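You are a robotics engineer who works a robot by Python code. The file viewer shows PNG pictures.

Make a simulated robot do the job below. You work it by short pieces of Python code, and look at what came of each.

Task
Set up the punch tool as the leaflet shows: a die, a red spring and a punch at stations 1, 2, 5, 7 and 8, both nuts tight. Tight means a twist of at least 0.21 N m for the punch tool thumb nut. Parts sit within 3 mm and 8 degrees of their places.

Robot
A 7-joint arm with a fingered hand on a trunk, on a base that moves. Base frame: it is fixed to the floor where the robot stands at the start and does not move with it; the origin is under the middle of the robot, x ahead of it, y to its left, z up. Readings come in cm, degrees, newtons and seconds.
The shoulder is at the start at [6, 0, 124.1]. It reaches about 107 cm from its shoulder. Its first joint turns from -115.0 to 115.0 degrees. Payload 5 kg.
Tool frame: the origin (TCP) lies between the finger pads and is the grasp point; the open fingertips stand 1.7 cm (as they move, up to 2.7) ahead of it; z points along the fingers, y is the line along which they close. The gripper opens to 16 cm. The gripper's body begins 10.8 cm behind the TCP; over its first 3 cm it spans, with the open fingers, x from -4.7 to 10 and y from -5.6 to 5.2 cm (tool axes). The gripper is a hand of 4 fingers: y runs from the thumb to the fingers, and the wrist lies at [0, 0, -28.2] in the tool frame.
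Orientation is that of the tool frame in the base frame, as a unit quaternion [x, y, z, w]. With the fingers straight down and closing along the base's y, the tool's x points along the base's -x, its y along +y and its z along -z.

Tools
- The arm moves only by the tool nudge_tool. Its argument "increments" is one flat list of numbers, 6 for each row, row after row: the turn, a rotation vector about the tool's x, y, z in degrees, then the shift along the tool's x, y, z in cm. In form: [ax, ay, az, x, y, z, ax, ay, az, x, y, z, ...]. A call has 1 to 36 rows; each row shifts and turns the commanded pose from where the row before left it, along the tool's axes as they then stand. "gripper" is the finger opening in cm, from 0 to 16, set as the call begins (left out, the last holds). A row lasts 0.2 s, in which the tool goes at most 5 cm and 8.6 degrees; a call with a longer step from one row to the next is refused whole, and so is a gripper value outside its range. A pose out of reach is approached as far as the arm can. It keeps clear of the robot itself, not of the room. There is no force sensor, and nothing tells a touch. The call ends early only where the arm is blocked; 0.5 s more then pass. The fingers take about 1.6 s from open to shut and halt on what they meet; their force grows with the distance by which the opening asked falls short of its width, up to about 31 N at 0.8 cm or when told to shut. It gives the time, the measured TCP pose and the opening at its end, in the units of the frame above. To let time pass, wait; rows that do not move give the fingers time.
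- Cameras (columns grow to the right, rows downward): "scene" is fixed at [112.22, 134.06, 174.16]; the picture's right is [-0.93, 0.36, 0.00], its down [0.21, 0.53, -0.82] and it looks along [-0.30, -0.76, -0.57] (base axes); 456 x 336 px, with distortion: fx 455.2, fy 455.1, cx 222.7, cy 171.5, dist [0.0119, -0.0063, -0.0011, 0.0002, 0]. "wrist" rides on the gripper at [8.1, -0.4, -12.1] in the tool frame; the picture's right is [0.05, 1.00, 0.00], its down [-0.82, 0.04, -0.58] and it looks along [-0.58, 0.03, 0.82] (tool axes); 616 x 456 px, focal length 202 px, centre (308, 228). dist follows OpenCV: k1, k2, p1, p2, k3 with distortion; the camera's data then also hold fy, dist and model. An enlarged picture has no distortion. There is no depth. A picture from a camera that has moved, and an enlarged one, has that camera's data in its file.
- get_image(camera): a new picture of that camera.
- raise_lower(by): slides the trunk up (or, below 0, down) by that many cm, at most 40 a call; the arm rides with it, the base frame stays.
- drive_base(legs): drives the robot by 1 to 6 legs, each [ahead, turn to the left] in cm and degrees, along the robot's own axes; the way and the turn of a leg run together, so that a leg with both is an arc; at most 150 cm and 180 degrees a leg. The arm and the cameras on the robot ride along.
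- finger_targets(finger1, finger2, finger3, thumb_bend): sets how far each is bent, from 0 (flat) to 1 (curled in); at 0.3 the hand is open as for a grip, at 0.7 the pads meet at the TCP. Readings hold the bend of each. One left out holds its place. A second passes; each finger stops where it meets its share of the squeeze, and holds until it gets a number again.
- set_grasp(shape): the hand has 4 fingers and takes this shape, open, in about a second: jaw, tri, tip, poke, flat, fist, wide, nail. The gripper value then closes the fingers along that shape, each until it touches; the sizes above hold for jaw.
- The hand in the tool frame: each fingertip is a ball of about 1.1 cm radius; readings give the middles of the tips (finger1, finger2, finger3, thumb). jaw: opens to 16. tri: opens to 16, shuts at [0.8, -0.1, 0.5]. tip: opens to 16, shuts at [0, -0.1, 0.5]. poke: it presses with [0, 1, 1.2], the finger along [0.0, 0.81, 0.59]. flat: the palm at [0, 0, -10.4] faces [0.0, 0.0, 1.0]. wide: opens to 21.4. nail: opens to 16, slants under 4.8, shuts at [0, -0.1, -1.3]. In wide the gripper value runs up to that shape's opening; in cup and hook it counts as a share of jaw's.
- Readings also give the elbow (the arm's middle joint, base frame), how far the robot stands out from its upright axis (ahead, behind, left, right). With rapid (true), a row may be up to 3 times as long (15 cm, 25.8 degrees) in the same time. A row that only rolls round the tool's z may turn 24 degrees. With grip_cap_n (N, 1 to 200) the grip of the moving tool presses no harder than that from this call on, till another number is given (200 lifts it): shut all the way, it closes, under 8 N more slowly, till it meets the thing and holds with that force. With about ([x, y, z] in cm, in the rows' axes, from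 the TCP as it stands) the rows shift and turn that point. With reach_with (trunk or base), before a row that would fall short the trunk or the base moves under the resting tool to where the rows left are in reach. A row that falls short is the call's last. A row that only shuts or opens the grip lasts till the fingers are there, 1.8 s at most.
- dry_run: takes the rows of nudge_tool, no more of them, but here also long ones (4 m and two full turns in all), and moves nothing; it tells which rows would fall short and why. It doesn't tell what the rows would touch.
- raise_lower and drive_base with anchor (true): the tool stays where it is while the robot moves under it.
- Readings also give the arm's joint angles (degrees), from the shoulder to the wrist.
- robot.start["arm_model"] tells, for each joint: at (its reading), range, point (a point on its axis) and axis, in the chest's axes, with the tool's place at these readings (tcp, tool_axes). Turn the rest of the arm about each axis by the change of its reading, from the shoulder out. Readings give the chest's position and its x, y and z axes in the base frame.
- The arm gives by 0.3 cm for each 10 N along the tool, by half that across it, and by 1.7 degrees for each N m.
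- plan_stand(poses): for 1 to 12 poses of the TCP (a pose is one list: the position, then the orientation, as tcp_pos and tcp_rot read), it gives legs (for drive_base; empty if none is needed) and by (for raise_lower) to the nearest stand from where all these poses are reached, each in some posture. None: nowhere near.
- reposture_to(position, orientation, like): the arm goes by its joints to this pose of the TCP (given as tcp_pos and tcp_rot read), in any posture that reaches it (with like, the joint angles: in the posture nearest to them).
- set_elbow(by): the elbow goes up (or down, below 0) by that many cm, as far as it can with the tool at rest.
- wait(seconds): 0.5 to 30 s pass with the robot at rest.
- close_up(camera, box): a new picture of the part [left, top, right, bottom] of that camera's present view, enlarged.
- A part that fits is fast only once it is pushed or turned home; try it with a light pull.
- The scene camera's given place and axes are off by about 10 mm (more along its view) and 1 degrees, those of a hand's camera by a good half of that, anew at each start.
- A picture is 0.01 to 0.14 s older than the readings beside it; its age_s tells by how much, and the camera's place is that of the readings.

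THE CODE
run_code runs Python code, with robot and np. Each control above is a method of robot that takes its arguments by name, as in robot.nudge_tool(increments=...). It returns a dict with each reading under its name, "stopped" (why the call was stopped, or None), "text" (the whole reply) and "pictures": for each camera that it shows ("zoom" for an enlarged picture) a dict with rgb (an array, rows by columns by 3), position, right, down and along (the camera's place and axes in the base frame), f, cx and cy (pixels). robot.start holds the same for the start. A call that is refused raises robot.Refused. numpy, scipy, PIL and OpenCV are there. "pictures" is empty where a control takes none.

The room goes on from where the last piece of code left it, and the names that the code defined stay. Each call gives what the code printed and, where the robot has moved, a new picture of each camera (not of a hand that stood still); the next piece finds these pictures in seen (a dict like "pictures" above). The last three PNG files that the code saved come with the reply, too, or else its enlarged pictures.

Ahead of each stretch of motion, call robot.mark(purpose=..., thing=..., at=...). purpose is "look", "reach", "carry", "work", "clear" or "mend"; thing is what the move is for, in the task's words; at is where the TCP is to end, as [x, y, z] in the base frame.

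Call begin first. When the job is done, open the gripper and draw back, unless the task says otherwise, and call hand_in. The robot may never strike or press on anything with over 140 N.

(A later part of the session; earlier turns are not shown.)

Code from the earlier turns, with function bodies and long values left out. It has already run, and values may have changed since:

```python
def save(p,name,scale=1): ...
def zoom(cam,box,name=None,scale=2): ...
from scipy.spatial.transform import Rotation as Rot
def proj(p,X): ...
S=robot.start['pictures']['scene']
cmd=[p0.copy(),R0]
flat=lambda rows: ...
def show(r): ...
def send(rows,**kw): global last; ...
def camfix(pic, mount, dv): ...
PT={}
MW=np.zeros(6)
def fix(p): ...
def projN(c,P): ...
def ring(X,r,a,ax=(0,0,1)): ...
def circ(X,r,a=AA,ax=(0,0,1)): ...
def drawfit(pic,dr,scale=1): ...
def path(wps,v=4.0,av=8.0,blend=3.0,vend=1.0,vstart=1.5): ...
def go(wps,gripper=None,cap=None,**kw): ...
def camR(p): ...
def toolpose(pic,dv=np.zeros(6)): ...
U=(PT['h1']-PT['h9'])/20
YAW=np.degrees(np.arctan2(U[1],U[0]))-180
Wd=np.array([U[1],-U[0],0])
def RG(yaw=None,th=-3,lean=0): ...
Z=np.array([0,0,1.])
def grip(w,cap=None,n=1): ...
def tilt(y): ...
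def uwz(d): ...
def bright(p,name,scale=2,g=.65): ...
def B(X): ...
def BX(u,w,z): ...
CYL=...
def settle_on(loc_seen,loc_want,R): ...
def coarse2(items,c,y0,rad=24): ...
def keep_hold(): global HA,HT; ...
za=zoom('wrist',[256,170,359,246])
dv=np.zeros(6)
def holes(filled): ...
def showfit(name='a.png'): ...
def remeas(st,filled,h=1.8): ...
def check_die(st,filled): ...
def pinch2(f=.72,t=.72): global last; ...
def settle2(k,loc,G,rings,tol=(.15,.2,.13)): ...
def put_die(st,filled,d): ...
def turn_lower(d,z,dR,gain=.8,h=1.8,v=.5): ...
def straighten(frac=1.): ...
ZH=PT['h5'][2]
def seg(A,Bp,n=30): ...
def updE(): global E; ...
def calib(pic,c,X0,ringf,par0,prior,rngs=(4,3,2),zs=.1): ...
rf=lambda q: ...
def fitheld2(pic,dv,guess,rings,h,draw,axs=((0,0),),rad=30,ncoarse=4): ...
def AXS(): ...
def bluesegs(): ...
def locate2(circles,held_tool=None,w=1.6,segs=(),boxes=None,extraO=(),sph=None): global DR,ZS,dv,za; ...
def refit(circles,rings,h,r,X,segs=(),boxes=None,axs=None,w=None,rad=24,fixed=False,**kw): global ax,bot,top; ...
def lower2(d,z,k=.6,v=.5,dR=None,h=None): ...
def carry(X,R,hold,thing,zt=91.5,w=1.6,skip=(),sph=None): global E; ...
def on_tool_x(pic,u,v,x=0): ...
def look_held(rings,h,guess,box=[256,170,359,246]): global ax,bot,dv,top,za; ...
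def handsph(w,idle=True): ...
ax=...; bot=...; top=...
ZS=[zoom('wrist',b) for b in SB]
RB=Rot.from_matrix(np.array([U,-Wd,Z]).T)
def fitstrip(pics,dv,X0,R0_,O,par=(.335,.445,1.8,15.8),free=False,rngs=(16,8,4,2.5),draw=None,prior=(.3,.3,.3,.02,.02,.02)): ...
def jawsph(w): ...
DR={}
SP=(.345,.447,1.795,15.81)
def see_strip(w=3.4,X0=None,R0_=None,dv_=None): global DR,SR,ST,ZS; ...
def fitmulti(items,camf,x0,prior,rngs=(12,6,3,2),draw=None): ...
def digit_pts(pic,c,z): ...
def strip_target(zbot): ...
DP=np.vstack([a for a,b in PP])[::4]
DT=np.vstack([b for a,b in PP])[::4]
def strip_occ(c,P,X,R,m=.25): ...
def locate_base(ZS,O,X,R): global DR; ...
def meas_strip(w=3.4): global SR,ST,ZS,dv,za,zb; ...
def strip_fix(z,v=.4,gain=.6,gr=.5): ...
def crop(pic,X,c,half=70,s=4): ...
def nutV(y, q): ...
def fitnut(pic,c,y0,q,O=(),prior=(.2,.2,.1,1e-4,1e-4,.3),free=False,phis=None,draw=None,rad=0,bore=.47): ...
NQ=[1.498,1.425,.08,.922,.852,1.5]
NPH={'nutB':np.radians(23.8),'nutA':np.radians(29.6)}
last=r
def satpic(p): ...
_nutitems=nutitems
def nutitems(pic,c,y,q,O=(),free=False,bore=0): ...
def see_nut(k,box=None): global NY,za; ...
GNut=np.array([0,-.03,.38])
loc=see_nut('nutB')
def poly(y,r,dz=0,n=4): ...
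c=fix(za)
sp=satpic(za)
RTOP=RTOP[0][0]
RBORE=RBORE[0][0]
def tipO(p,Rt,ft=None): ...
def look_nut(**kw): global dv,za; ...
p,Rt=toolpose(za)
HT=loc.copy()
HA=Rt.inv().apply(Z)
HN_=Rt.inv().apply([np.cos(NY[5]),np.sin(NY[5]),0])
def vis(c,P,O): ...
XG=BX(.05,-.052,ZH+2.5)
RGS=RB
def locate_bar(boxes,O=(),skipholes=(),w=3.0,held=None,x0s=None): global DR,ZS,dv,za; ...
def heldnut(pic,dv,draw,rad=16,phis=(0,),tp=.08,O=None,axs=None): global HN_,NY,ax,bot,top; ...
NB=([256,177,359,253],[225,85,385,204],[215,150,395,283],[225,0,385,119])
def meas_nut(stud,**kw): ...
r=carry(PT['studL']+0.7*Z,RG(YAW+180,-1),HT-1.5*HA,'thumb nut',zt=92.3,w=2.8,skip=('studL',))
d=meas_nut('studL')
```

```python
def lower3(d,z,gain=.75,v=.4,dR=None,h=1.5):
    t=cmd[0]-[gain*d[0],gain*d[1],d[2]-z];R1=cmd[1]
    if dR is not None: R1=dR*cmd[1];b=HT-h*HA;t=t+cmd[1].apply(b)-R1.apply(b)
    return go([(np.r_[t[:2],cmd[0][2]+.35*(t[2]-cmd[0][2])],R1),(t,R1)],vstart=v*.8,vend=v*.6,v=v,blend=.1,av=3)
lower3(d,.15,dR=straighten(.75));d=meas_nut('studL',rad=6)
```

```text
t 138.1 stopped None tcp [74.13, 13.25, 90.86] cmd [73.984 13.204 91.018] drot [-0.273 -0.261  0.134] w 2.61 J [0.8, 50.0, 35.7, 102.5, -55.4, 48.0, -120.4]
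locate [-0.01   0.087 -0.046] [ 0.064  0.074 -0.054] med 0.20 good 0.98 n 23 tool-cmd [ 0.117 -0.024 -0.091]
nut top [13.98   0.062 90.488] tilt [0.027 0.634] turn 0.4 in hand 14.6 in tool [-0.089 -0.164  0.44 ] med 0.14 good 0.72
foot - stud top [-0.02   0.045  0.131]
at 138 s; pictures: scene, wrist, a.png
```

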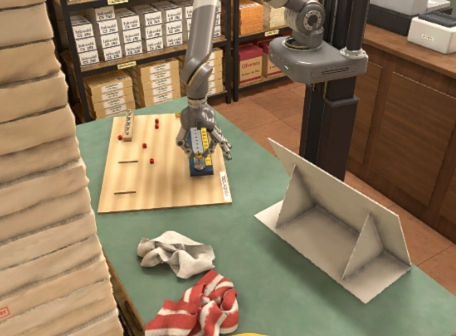

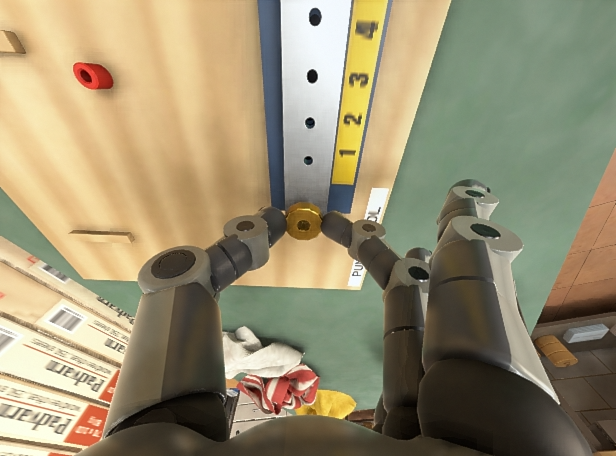

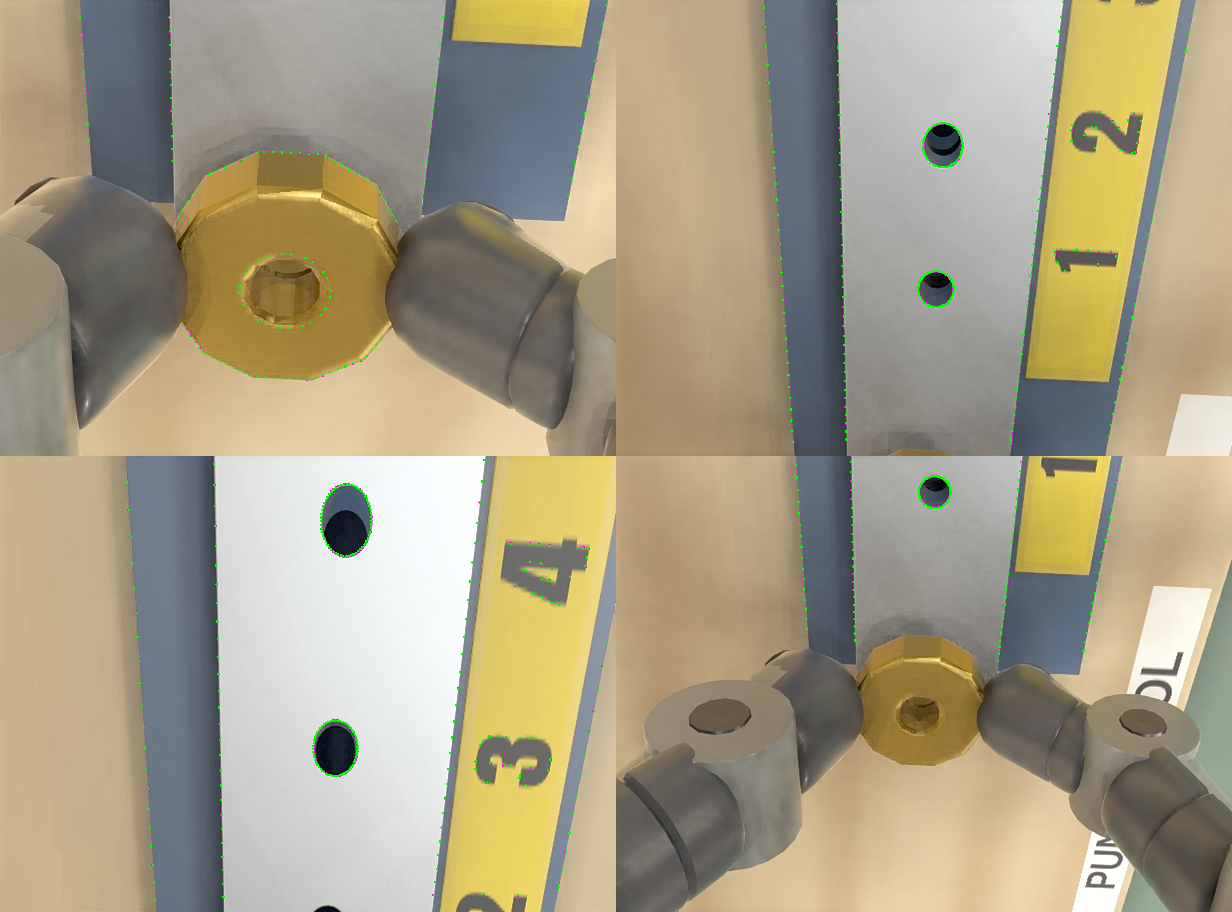

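```python
lower3(d,-.5,gain=.5,v=.25);d=meas_nut('studL',rad=10)
```

```text
t 139.0 stopped None tcp [74.01, 13.42, 90.39] cmd [73.965 13.22  90.386] drot [-0.091 -0.121  0.133] w 2.59 J [0.3, 50.6, 35.2, 102.4, -55.7, 47.4, -119.6]
locate [-0.034  0.072  0.078] [-0.005  0.08  -0.077] med 0.19 good 0.98 n 24 tool-cmd [ 0.036  0.028 -0.056]
nut top [14.02  -0.085 89.89 ] tilt [-0.857 -0.247] turn 0.7 in hand 14.3 in tool [-0.089 -0.131  0.442] med 0.13 good 0.73
foot - stud top [ 0.042 -0.078 -0.467]
at 139 s; pictures: scene, wrist, a.png
```

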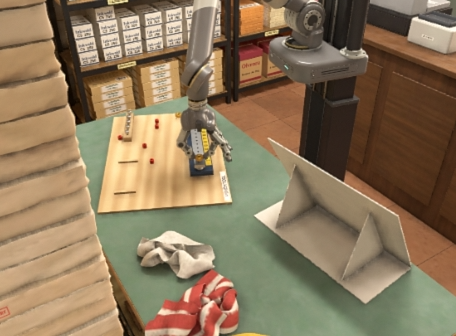

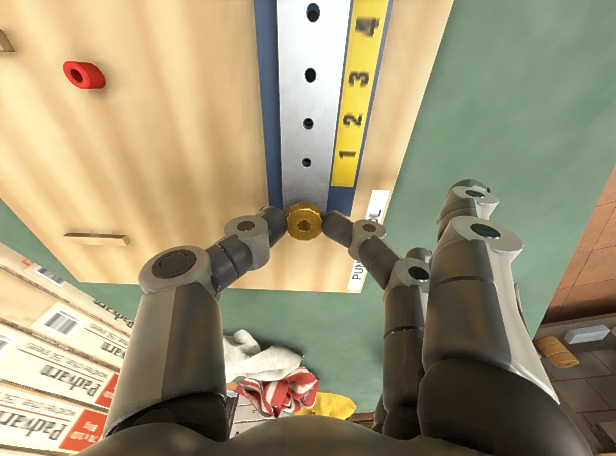

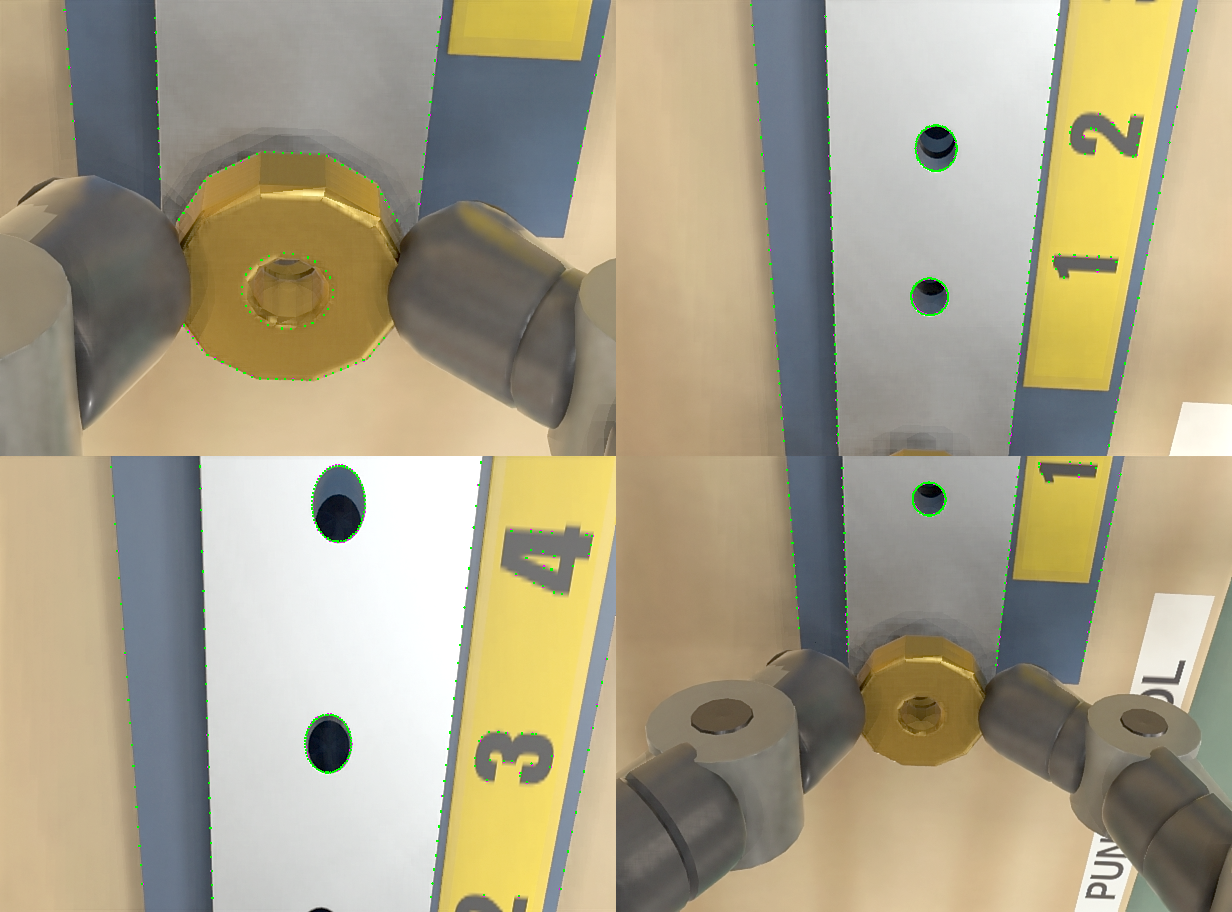

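```python
lower3(d,-.85,gain=.4,v=.2);d=meas_nut('studL',rad=12)
```

```text
t 139.6 stopped None tcp [74.08, 13.22, 90.05] cmd [73.991 13.195 90.004] drot [-0.091 -0.121  0.133] w 2.59 J [0.2, 50.9, 35.0, 102.3, -55.8, 47.2, -119.5]
locate [0.013 0.08  0.077] [-0.038 -0.023 -0.092] med 0.20 good 0.98 n 23 tool-cmd [0.074 0.061 0.038]
nut top [14.078 -0.012 89.561] tilt [-0.137  0.415] turn 0.6 in hand 14.4 in tool [-0.122 -0.143  0.483] med 0.13 good 0.73
foot - stud top [ 0.082 -0.023 -0.796]
at 140 s; pictures: scene, wrist, a.png
```

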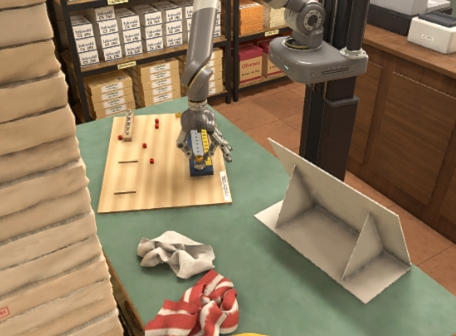

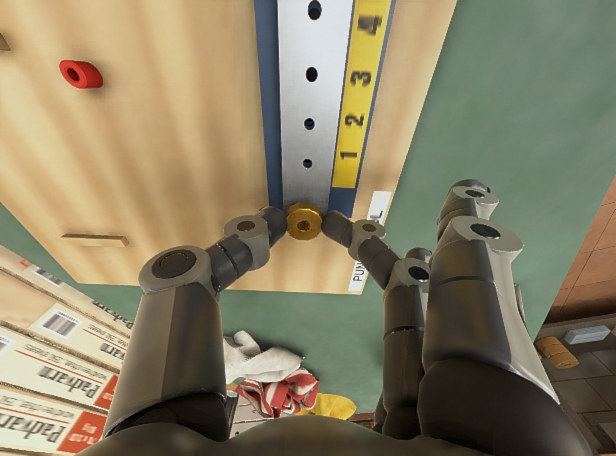

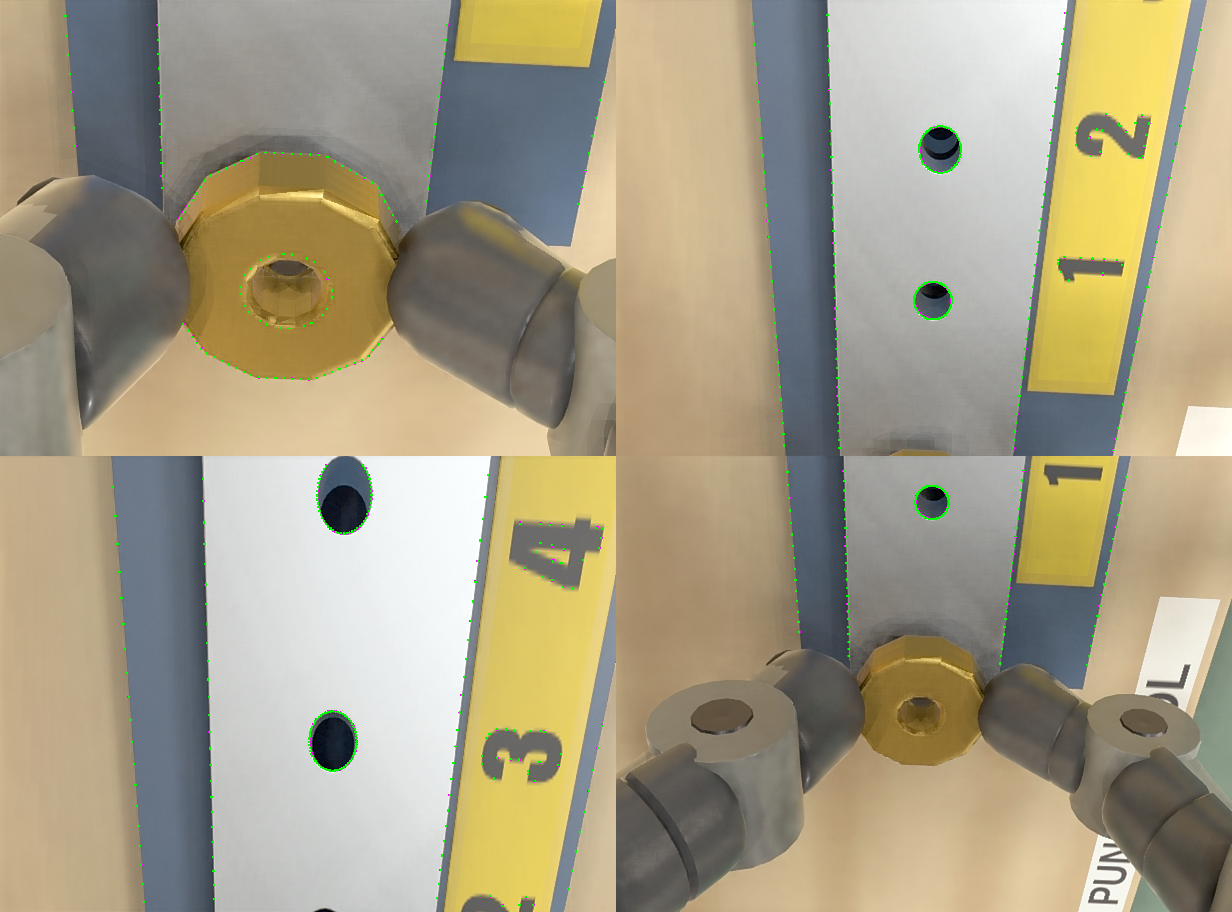

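```python
robot.mark(purpose='work',thing='thumb nut',at=list(cmd[0]-.25*Z))
go([(cmd[0]-.25*Z-.03*U,cmd[1])],v=.15,vstart=.15,vend=.15);d=meas_nut('studL',rad=12)
```

```text
t 140.2 stopped None tcp [73.96, 13.4, 89.93] cmd [73.983 13.166 89.754] drot [-0.182 -0.191  0.133] w 2.59 J [0.1, 51.1, 34.9, 102.1, -55.9, 47.1, -119.5]
locate [-0.006  0.074 -0.032] [ 0.096  0.084 -0.087] med 0.21 good 0.96 n 24 tool-cmd [0.101 0.096 0.195]
nut top [14.074 -0.016 89.571] tilt [0.084 0.001] turn 0.5 in hand 14.6 in tool [-0.107 -0.123  0.38 ] med 0.12 good 0.75
foot - stud top [ 0.072 -0.016 -0.787]
at 140 s; pictures: scene, wrist, a.png
```

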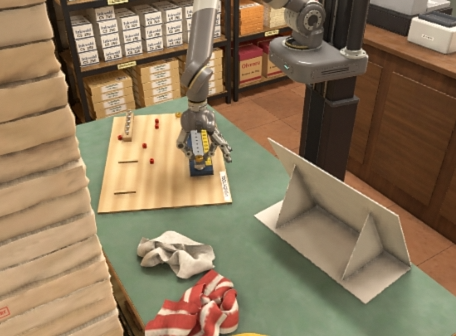

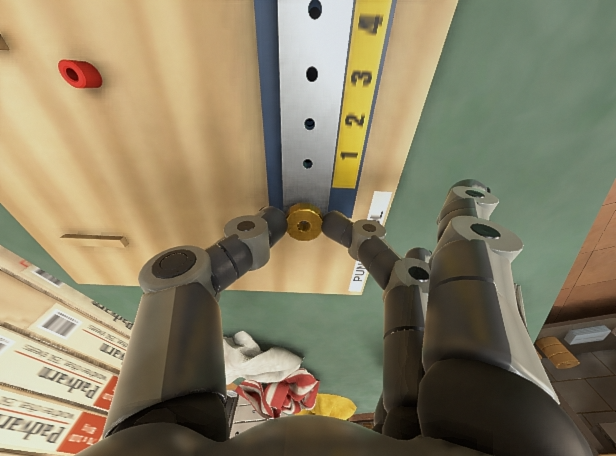

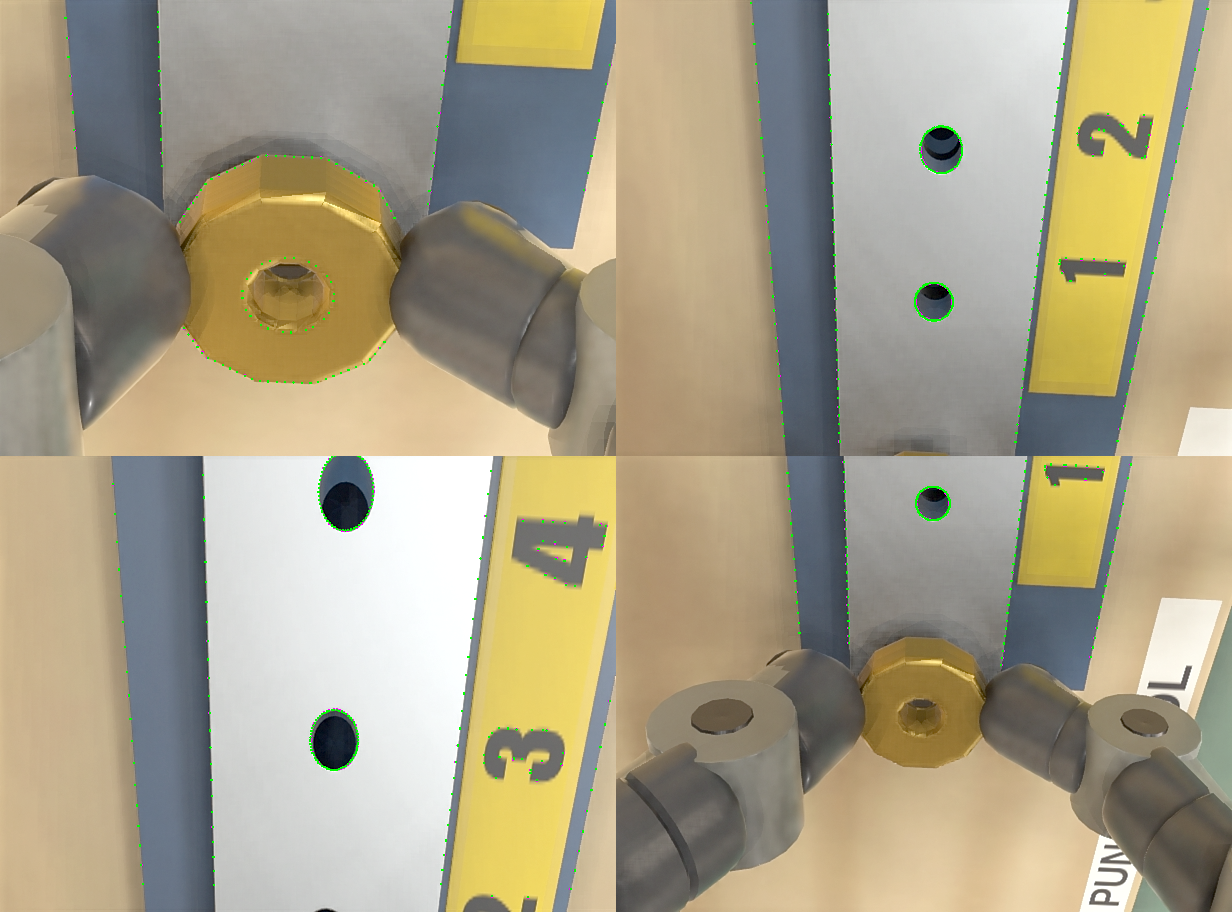

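```python
def send_about(rows,a,**kw):
    global last
    a=np.array(a,float);r=robot.nudge_tool(increments=flat(rows),about=[round(float(x),3) for x in a],**kw);p,R=cmd
    for row in rows:
        A=p+R.apply(a)+R.apply(row[3:]);R=R*Rot.from_rotvec(np.radians(row[:3]));p=A-R.apply(a)
    cmd[0],cmd[1]=p,R;last=r;show(r)
    if r['stopped']: print(r['text'])
    return r
def rolls(total,vmax=22,v0=10):
    s=np.sign(total);n=int(np.ceil((abs(total)-2*v0)/vmax)) if abs(total)>2*v0+5 else 0
    a=[v0]+[(abs(total)-2*v0)/n]*n+[v0] if n else [abs(total)/2]*2
    return [[0,0,s*x,0,0,0] for x in a]
def upright_row():
    zt=cmd[1].inv().apply(-Z);a=np.cross([0,0,1],zt);return list(np.degrees(a))+[0,0,0]
def allowed(): return [l for l in last['text'].split('\n') if 'allow' in l]
print(upright_row(),allowed(),robot.dry_run(increments=flat(rolls(330)))['text'].split('\n')[0])
r=send_about([upright_row()]+rolls(330,18),[-.11,-.13,.6]);print(allowed(),r['fingertips'])
d=meas_nut('studL',rad=16,phis=(0,-10,10))
```

```text
[np.float64(-0.7128366562732357), np.float64(0.1231897253422194), np.float64(0.0), 0, 0, 0] ["joints allow a turn about the tool's z of: [360.0, -60.0]"] every row is in reach
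t 144.7 stopped None tcp [74.17, 13.18, 89.77] cmd [74.048 13.098 89.755] drot [ 0.133 -0.391 -0.097] w 2.63 J [-54.3, 52.0, -36.7, 101.8, 32.6, 48.8, 143.4]
["joints allow a turn about the tool's z of: [60.0, -360.0]"] [[2.98, 10.34, 0.19], [-0.02, 2.13, 0.59], [-2.96, 9.52, 0.43], [0.04, -2.69, 0.4]]
locate [-0.02  -0.027  0.595] [ 0.093  0.09  -0.128] med 0.17 good 0.98 n 20 tool-cmd [0.087 0.041 0.105]
nut top [14.042 -0.046 89.506] tilt [-0.417 -1.094] turn 2.4 in hand 13.5 in tool [-0.147 -0.108  0.356] med 0.18 good 0.76
foot - stud top [ 0.054 -0.017 -0.851]
at 145 s; pictures: scene, wrist, a.png
```

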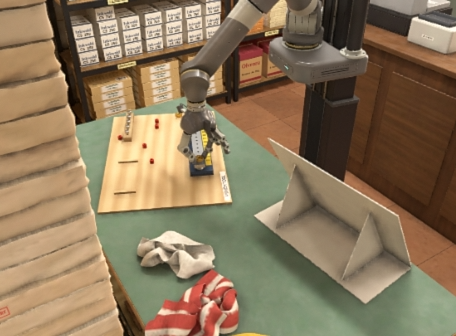

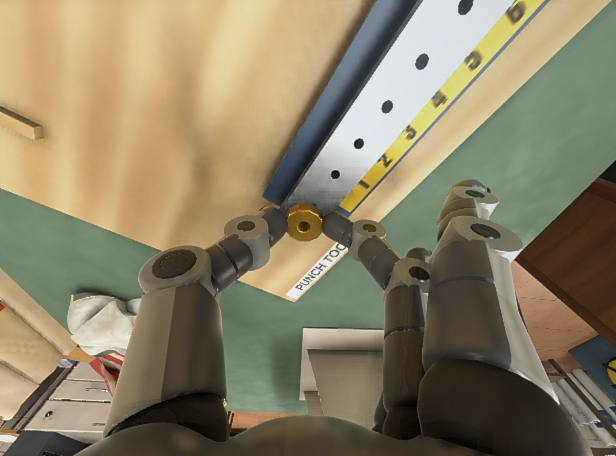

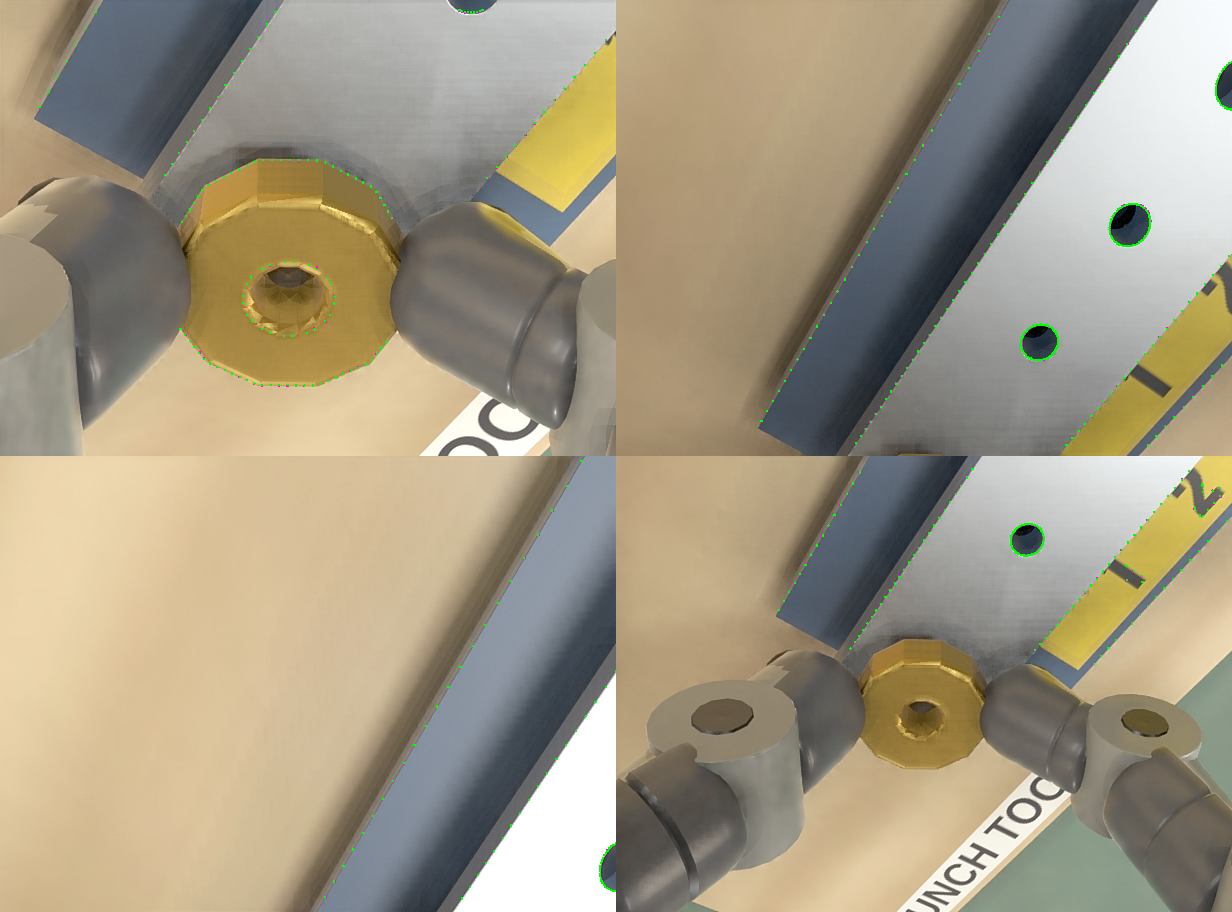

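```python
def nut_height(stud):
    # nut held on the stud's axis: only height and turn are free
    c=camfix(za,MW,dv);p,Rt=toolpose(za,dv);sp=satpic(za);y=NY.copy();y[3:5]=0;o=c['position'];dd=y[:3]-o;S0=PT[stud]
    y[:3]=o+dd*((S0-o)[:2]@dd[:2])/(dd[:2]@dd[:2]);O=tipO(p,Rt)
    for rngs in((5,3),(3,2)):
        y0=y.copy();y0[:2]=S0[:2]
        y,e,g=fitmulti(nutitems(sp,c,y,NQ,O),lambda p,x:c,y,np.array([.002,.002,.3,1e-4,1e-4,.2]),rngs=rngs)
    print('on axis: gap under nut %.3f'%(y[2]-1.5-XG[2]),'side',uwz(y[:3]-S0)[:2],'med %.2f good %.2f'%(e,g));return y[2]-1.5-XG[2]
def scene_nut(stud,name='b.png'):
    u,v=proj(fix(S),PT[stud]);zb=zoom('scene',[u-20,v-16,u+20,v+13]);bright(zb,name,1.6,.8);return zb
def stroke(stud,back,fwd,ztcp,cap=12,vmax=20):
    A=np.array([0,-.08,0]);robot.mark(purpose='work',thing='thumb nut',at=[*PT[stud][:2],ztcp])
    t=np.r_[PT[stud][:2],ztcp]-cmd[1].apply(A)-np.array([.08,.02,-.05]);sh=cmd[1].inv().apply(t-cmd[0])
    send_about([[0]*6,[0,0,0,*sh]]+rolls(-back,24,12),A,gripper=4.2)
    r=send_about([[0]*6]+rolls(fwd,vmax),A,gripper=0,grip_cap_n=cap);print(allowed(),r['fingertips']);return r
nut_height('studL')
stroke('studL',360,360,89.72)
d=meas_nut('studL',rad=20,phis=(0,-10,10));nut_height('studL');zb=scene_nut('studL')
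```

```text
on axis: gap under nut 0.429 side [-0.007 -0.014] med 0.52 good 0.83
t 149.5 stopped None tcp [74.11, 13.22, 89.46] cmd [74.075 13.22  89.77 ] drot [ 0.252 -0.049 -0.258] w 4.27 J [3.4, 53.6, 39.3, 101.7, -61.5, 50.0, -147.9]
t 154.8 stopped None tcp [74.11, 13.26, 89.41] cmd [74.075 13.22  89.77 ] drot [ 0.021 -0.161  0.064] w 2.56 J [-54.2, 52.2, -36.3, 101.7, 32.5, 48.3, 144.3]
["joints allow a turn about the tool's z of: [60.0, -360.0]"] [[2.99, 9.78, 0.4], [-0.04, 2.09, 0.63], [-2.92, 9.9, 0.38], [0.01, -2.63, 0.34]]
locate [-0.101 -0.06   0.072] [ 0.115 -0.012 -0.041] med 0.19 good 0.98 n 19 tool-cmd [ 0.029 -0.031 -0.241]
nut top [14.039 -0.045 89.393] tilt [-0.233 -1.341] turn 2.3 in hand 12.7 in tool [-0.092 -0.123  0.137] med 0.22 good 0.76
foot - stud top [ 0.045 -0.01  -0.963]
on axis: gap under nut 0.298 side [-0.008 -0.016] med 0.68 good 0.74
at 155 s; pictures: scene, wrist, a.png, b.png
```

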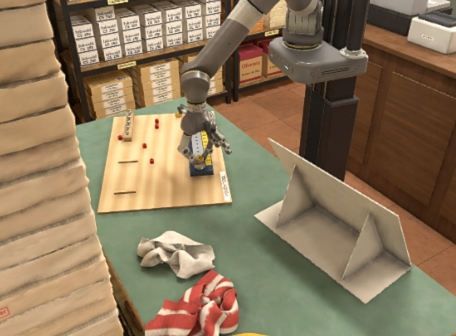

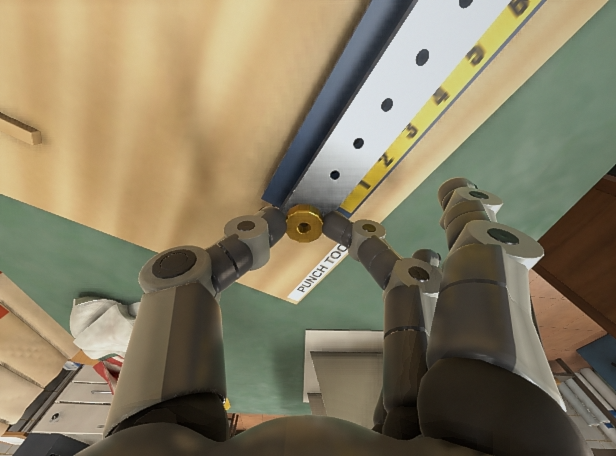

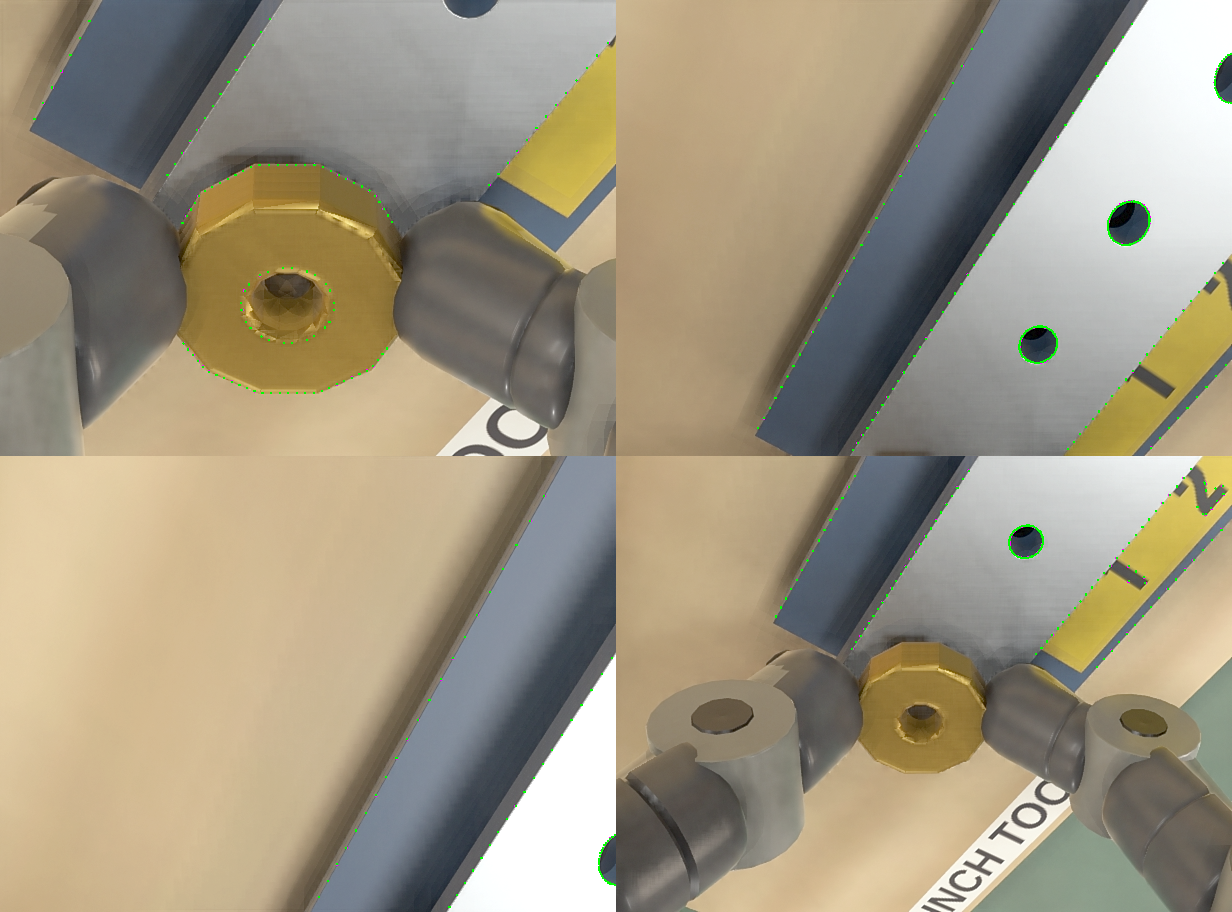

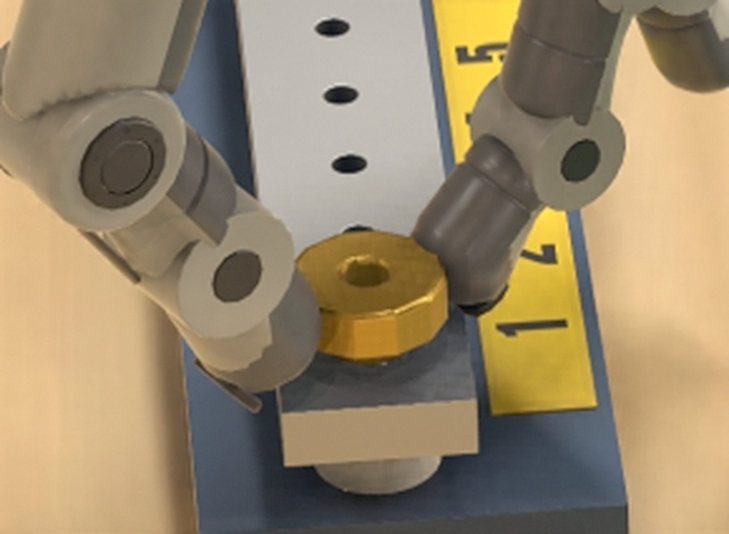

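```python
def stroke(stud,back,fwd,ztcp,cap=12,vmax=22,g=.7):
    A=np.array([0,-.08,0]);robot.mark(purpose='work',thing='thumb nut',at=[*PT[stud][:2],ztcp])
    p,Rt=toolpose(za,dv);dlt=np.r_[PT[stud][:2],ztcp]-(p+Rt.apply(A));dlt[:2]*=0
    dlt[:2]=(np.r_[PT[stud][:2],0]-np.array([.06,.0,0])-cmd[0]-cmd[1].apply(A))[:2];sh=cmd[1].inv().apply(dlt)
    send_about([[0]*6,[0,0,0,*sh]]+rolls(-back,24,12),A,gripper=4.2)
    r=send_about([[0]*6]+rolls(fwd,vmax),A,gripper=0,grip_cap_n=cap);print(allowed(),r['fingertips']);return r
stroke('studL',360,360,89.64)
d=meas_nut('studL',rad=20,phis=(0,-10,10));nut_height('studL');zb=scene_nut('studL')
```

```text
t 159.7 stopped None tcp [74.31, 13.28, 89.74] cmd [74.095 13.24  89.88 ] drot [ 0.07   0.091 -0.349] w 4.19 J [3.4, 53.6, 39.6, 101.3, -61.6, 50.7, -148.3]
t 164.9 stopped None tcp [74.29, 13.28, 89.7] cmd [74.095 13.24  89.88 ] drot [ 0.251 -0.049  0.315] w 2.45 J [-54.1, 52.1, -36.2, 101.5, 32.2, 48.4, 144.6]
["joints allow a turn about the tool's z of: [60.0, -360.0]"] [[3.01, 9.57, 0.38], [0.02, 2.19, 0.59], [-3.03, 10.67, 0.02], [-0.04, -2.43, 0.33]]
locate [-0.     0.003  0.293] [0.071 0.113 0.   ] med 0.17 good 0.98 n 20 tool-cmd [ 0.108 -0.008 -0.127]
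nut top [14.046 -0.05  89.251] tilt [-0.239 -1.529] turn 2.5 in hand 12.6 in tool [-0.083 -0.014  0.503] med 0.14 good 0.77
foot - stud top [ 0.052 -0.01  -1.106]
on axis: gap under nut 0.170 side [-0.008 -0.015] med 0.70 good 0.75
at 165 s; pictures: scene, wrist, a.png, b.png
```

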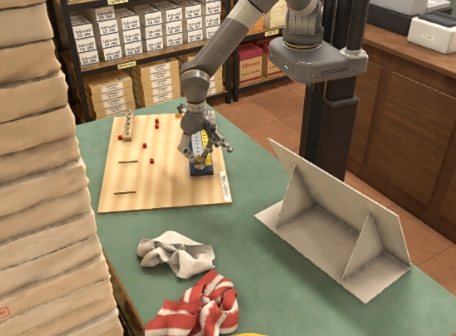

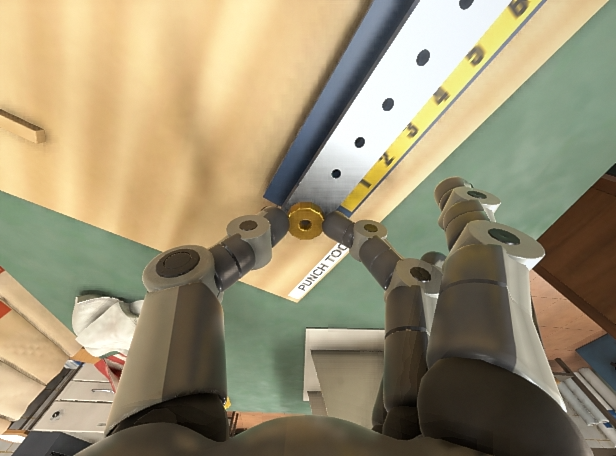

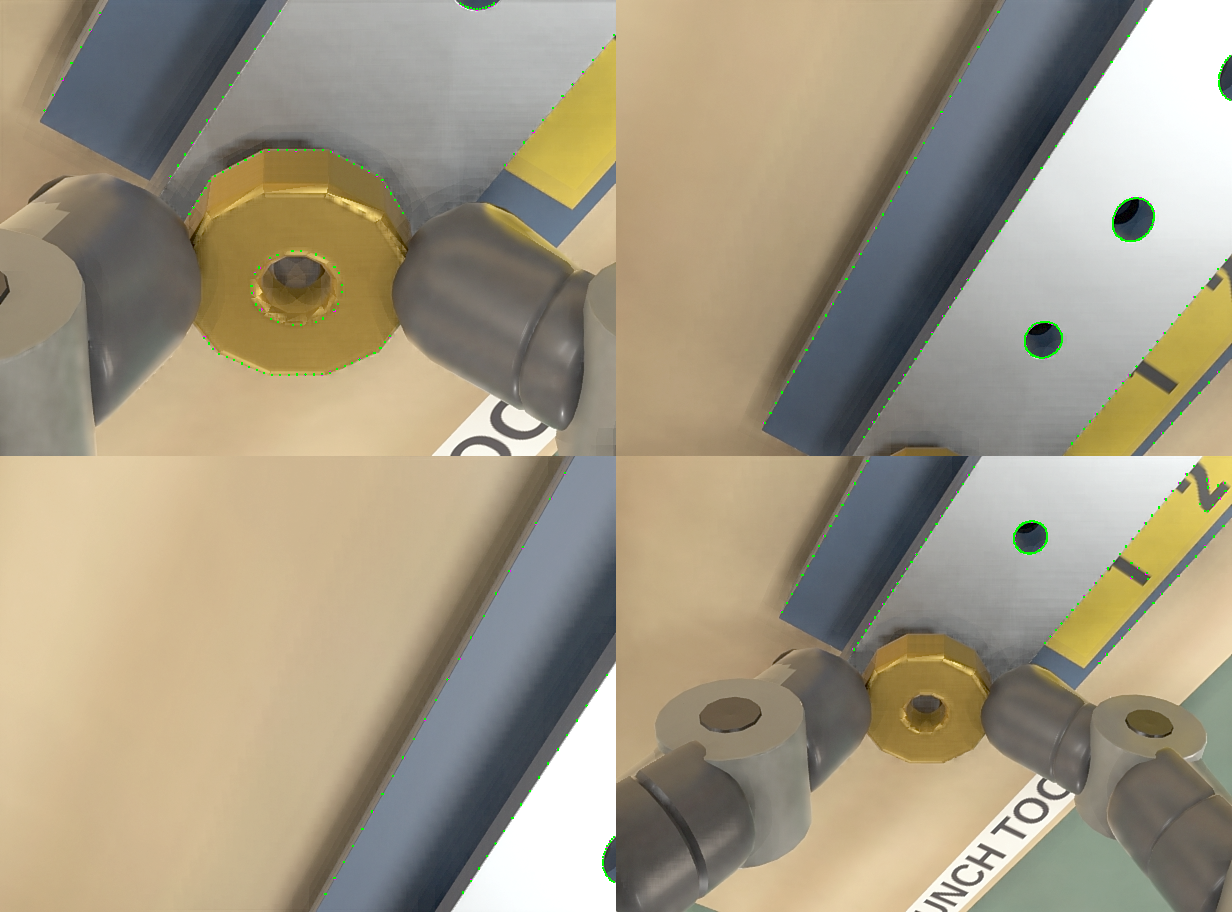

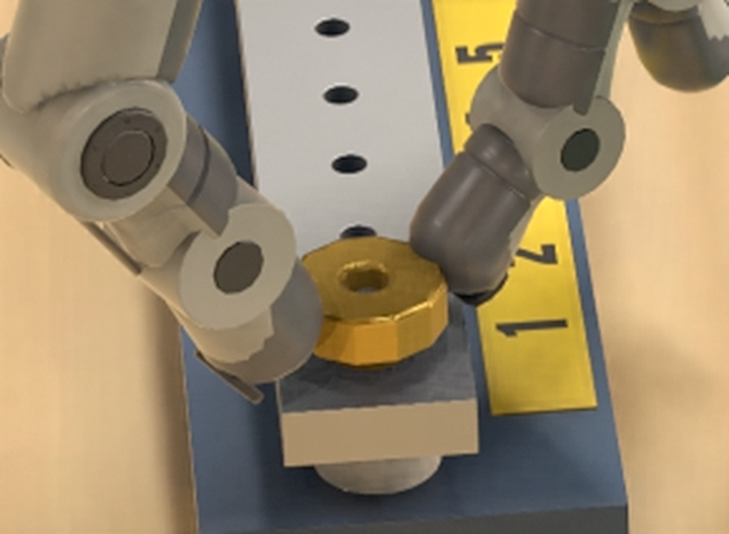

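```python
stroke('studL',360,360,89.58,cap=12,vmax=20)
d=meas_nut('studL',rad=20,phis=(0,-10,10));nut_height('studL');zb=scene_nut('studL')
```

```text
t 169.8 stopped None tcp [74.15, 13.21, 89.71] cmd [74.095 13.24  89.706] drot [ 0.182 -0.14  -0.509] w 4.26 J [3.6, 53.6, 39.6, 101.6, -61.6, 50.3, -148.2]
t 175.2 stopped None tcp [74.32, 13.39, 89.58] cmd [74.095 13.24  89.706] drot [-0.049 -0.252 -0.258] w 2.47 J [-52.9, 51.6, -34.8, 101.4, 30.8, 47.9, 145.4]
["joints allow a turn about the tool's z of: [60.0, -360.0]"] [[2.99, 9.43, 0.33], [0.02, 2.25, 0.54], [-3.01, 9.81, 0.39], [-0.03, -2.55, 0.43]]
locate [-0.07   0.083 -0.044] [ 0.047  0.054 -0.059] med 0.18 good 1.00 n 20 tool-cmd [ 0.087 -0.013 -0.121]
nut top [14.051 -0.055 89.113] tilt [-0.48  -1.384] turn 4.2 in hand 10.9 in tool [-0.089 -0.035  0.473] med 0.16 good 0.73
foot - stud top [ 0.064 -0.019 -1.243]
on axis: gap under nut 0.053 side [-0.009 -0.017] med 0.67 good 0.69
at 175 s; pictures: scene, wrist, a.png, b.png
```

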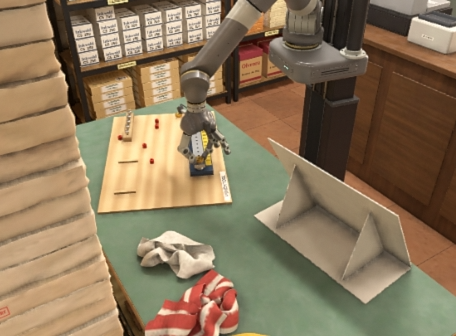

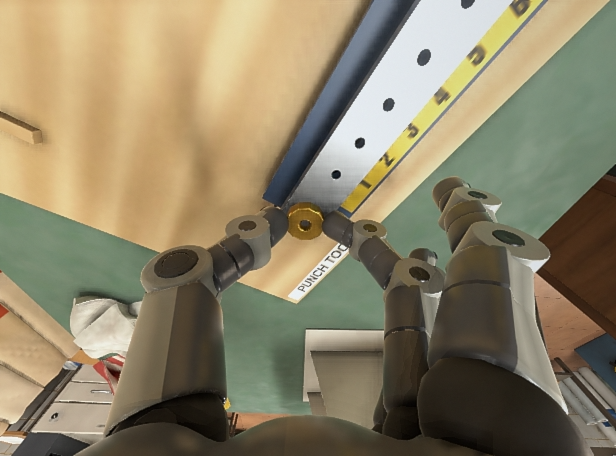

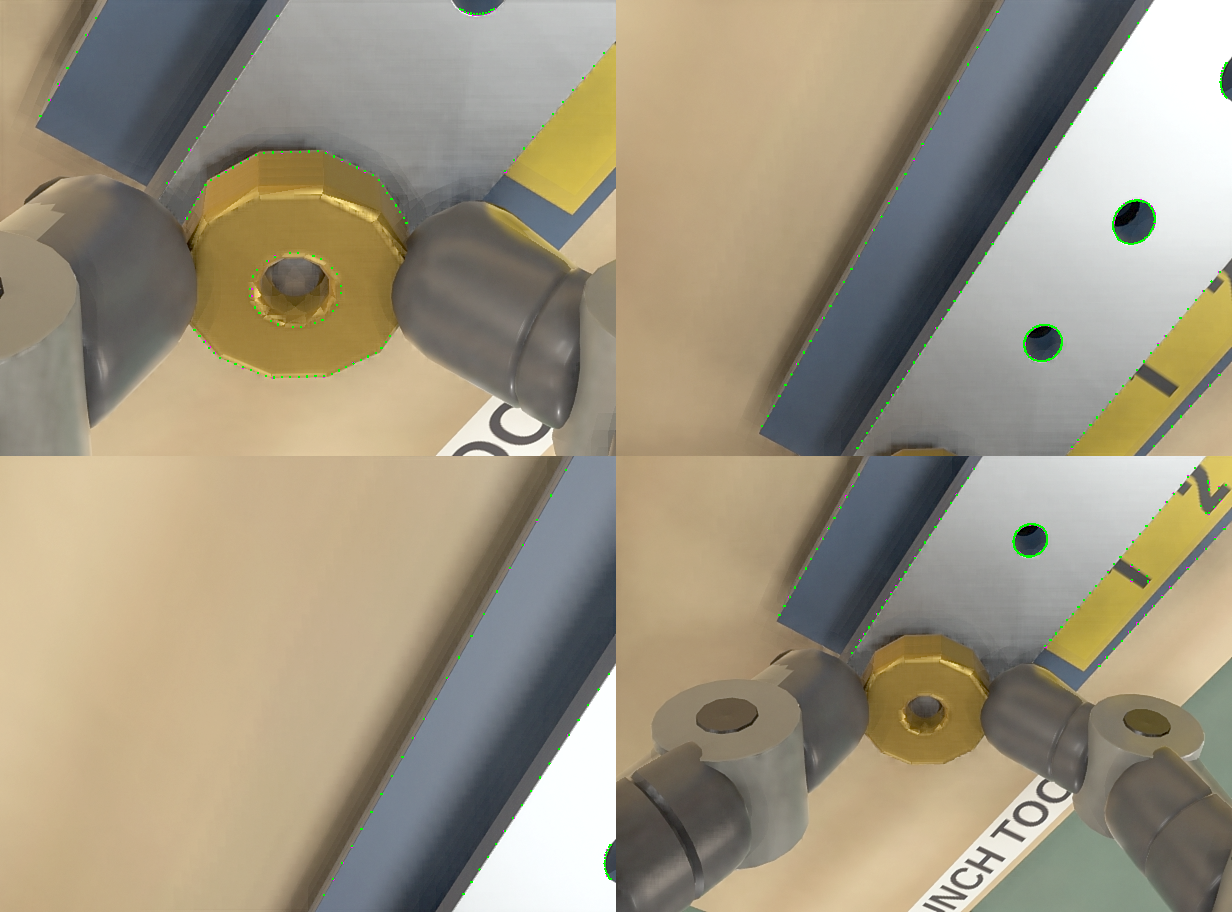

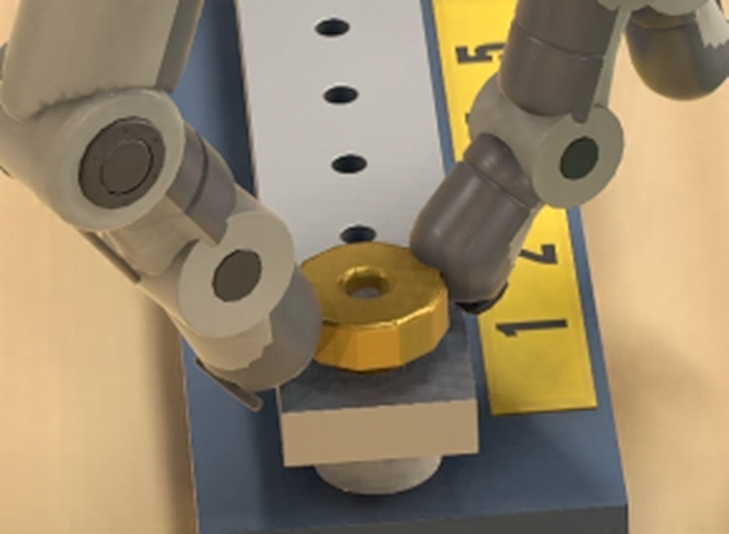

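```python
A=np.array([0,-.08,0]);p,Rt=toolpose(za,dv);sh=cmd[1].inv().apply([0,0,89.36-p[2]]);robot.mark(purpose='work',thing='thumb nut',at=[*PT['studL'][:2],89.36])
send_about([[0]*6,[0,0,0,*sh]],A,gripper=3.6)
r=send_about([[0]*6]+[[0,0,7.5,0,0,0]]*4,A,gripper=0,grip_cap_n=18);print(allowed(),r['fingertips'])
d=meas_nut('studL',rad=24,phis=(0,-10,10));nut_height('studL');zb=scene_nut('studL')
```

```text
t 176.9 stopped None tcp [74.21, 13.25, 89.47] cmd [74.095 13.24  89.481] drot [-0.049 -0.252 -0.258] w 3.4 J [-52.8, 51.8, -34.7, 101.3, 30.9, 47.8, 145.3]
t 179.6 stopped None tcp [74.2, 13.3, 89.43] cmd [74.095 13.281 89.481] drot [ 0.321 -0.042  0.292] w 2.52 J [-61.0, 57.3, -46.1, 101.4, 41.2, 54.9, 166.2]
["joints allow a turn about the tool's z of: [30.0, -360.0]"] [[2.9, 9.53, 0.34], [0.03, 2.2, 0.58], [-2.97, 9.47, 0.45], [0.05, -2.53, 0.35]]
locate [-0.261 -0.816  0.139] [-0.354  0.071 -0.119] med 0.32 good 0.91 n 22 tool-cmd [-0.016 -0.004 -0.092]
nut top [14.068 -0.114 89.081] tilt [-0.183  0.22 ] turn 5.3 in hand 9.6 in tool [-0.091 -0.032  0.308] med 0.14 good 0.76
foot - stud top [ 0.073 -0.12  -1.276]
on axis: gap under nut 0.012 side [ 0.002 -0.114] med 0.64 good 0.80
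at 180 s; pictures: scene, wrist, a.png, b.png
```

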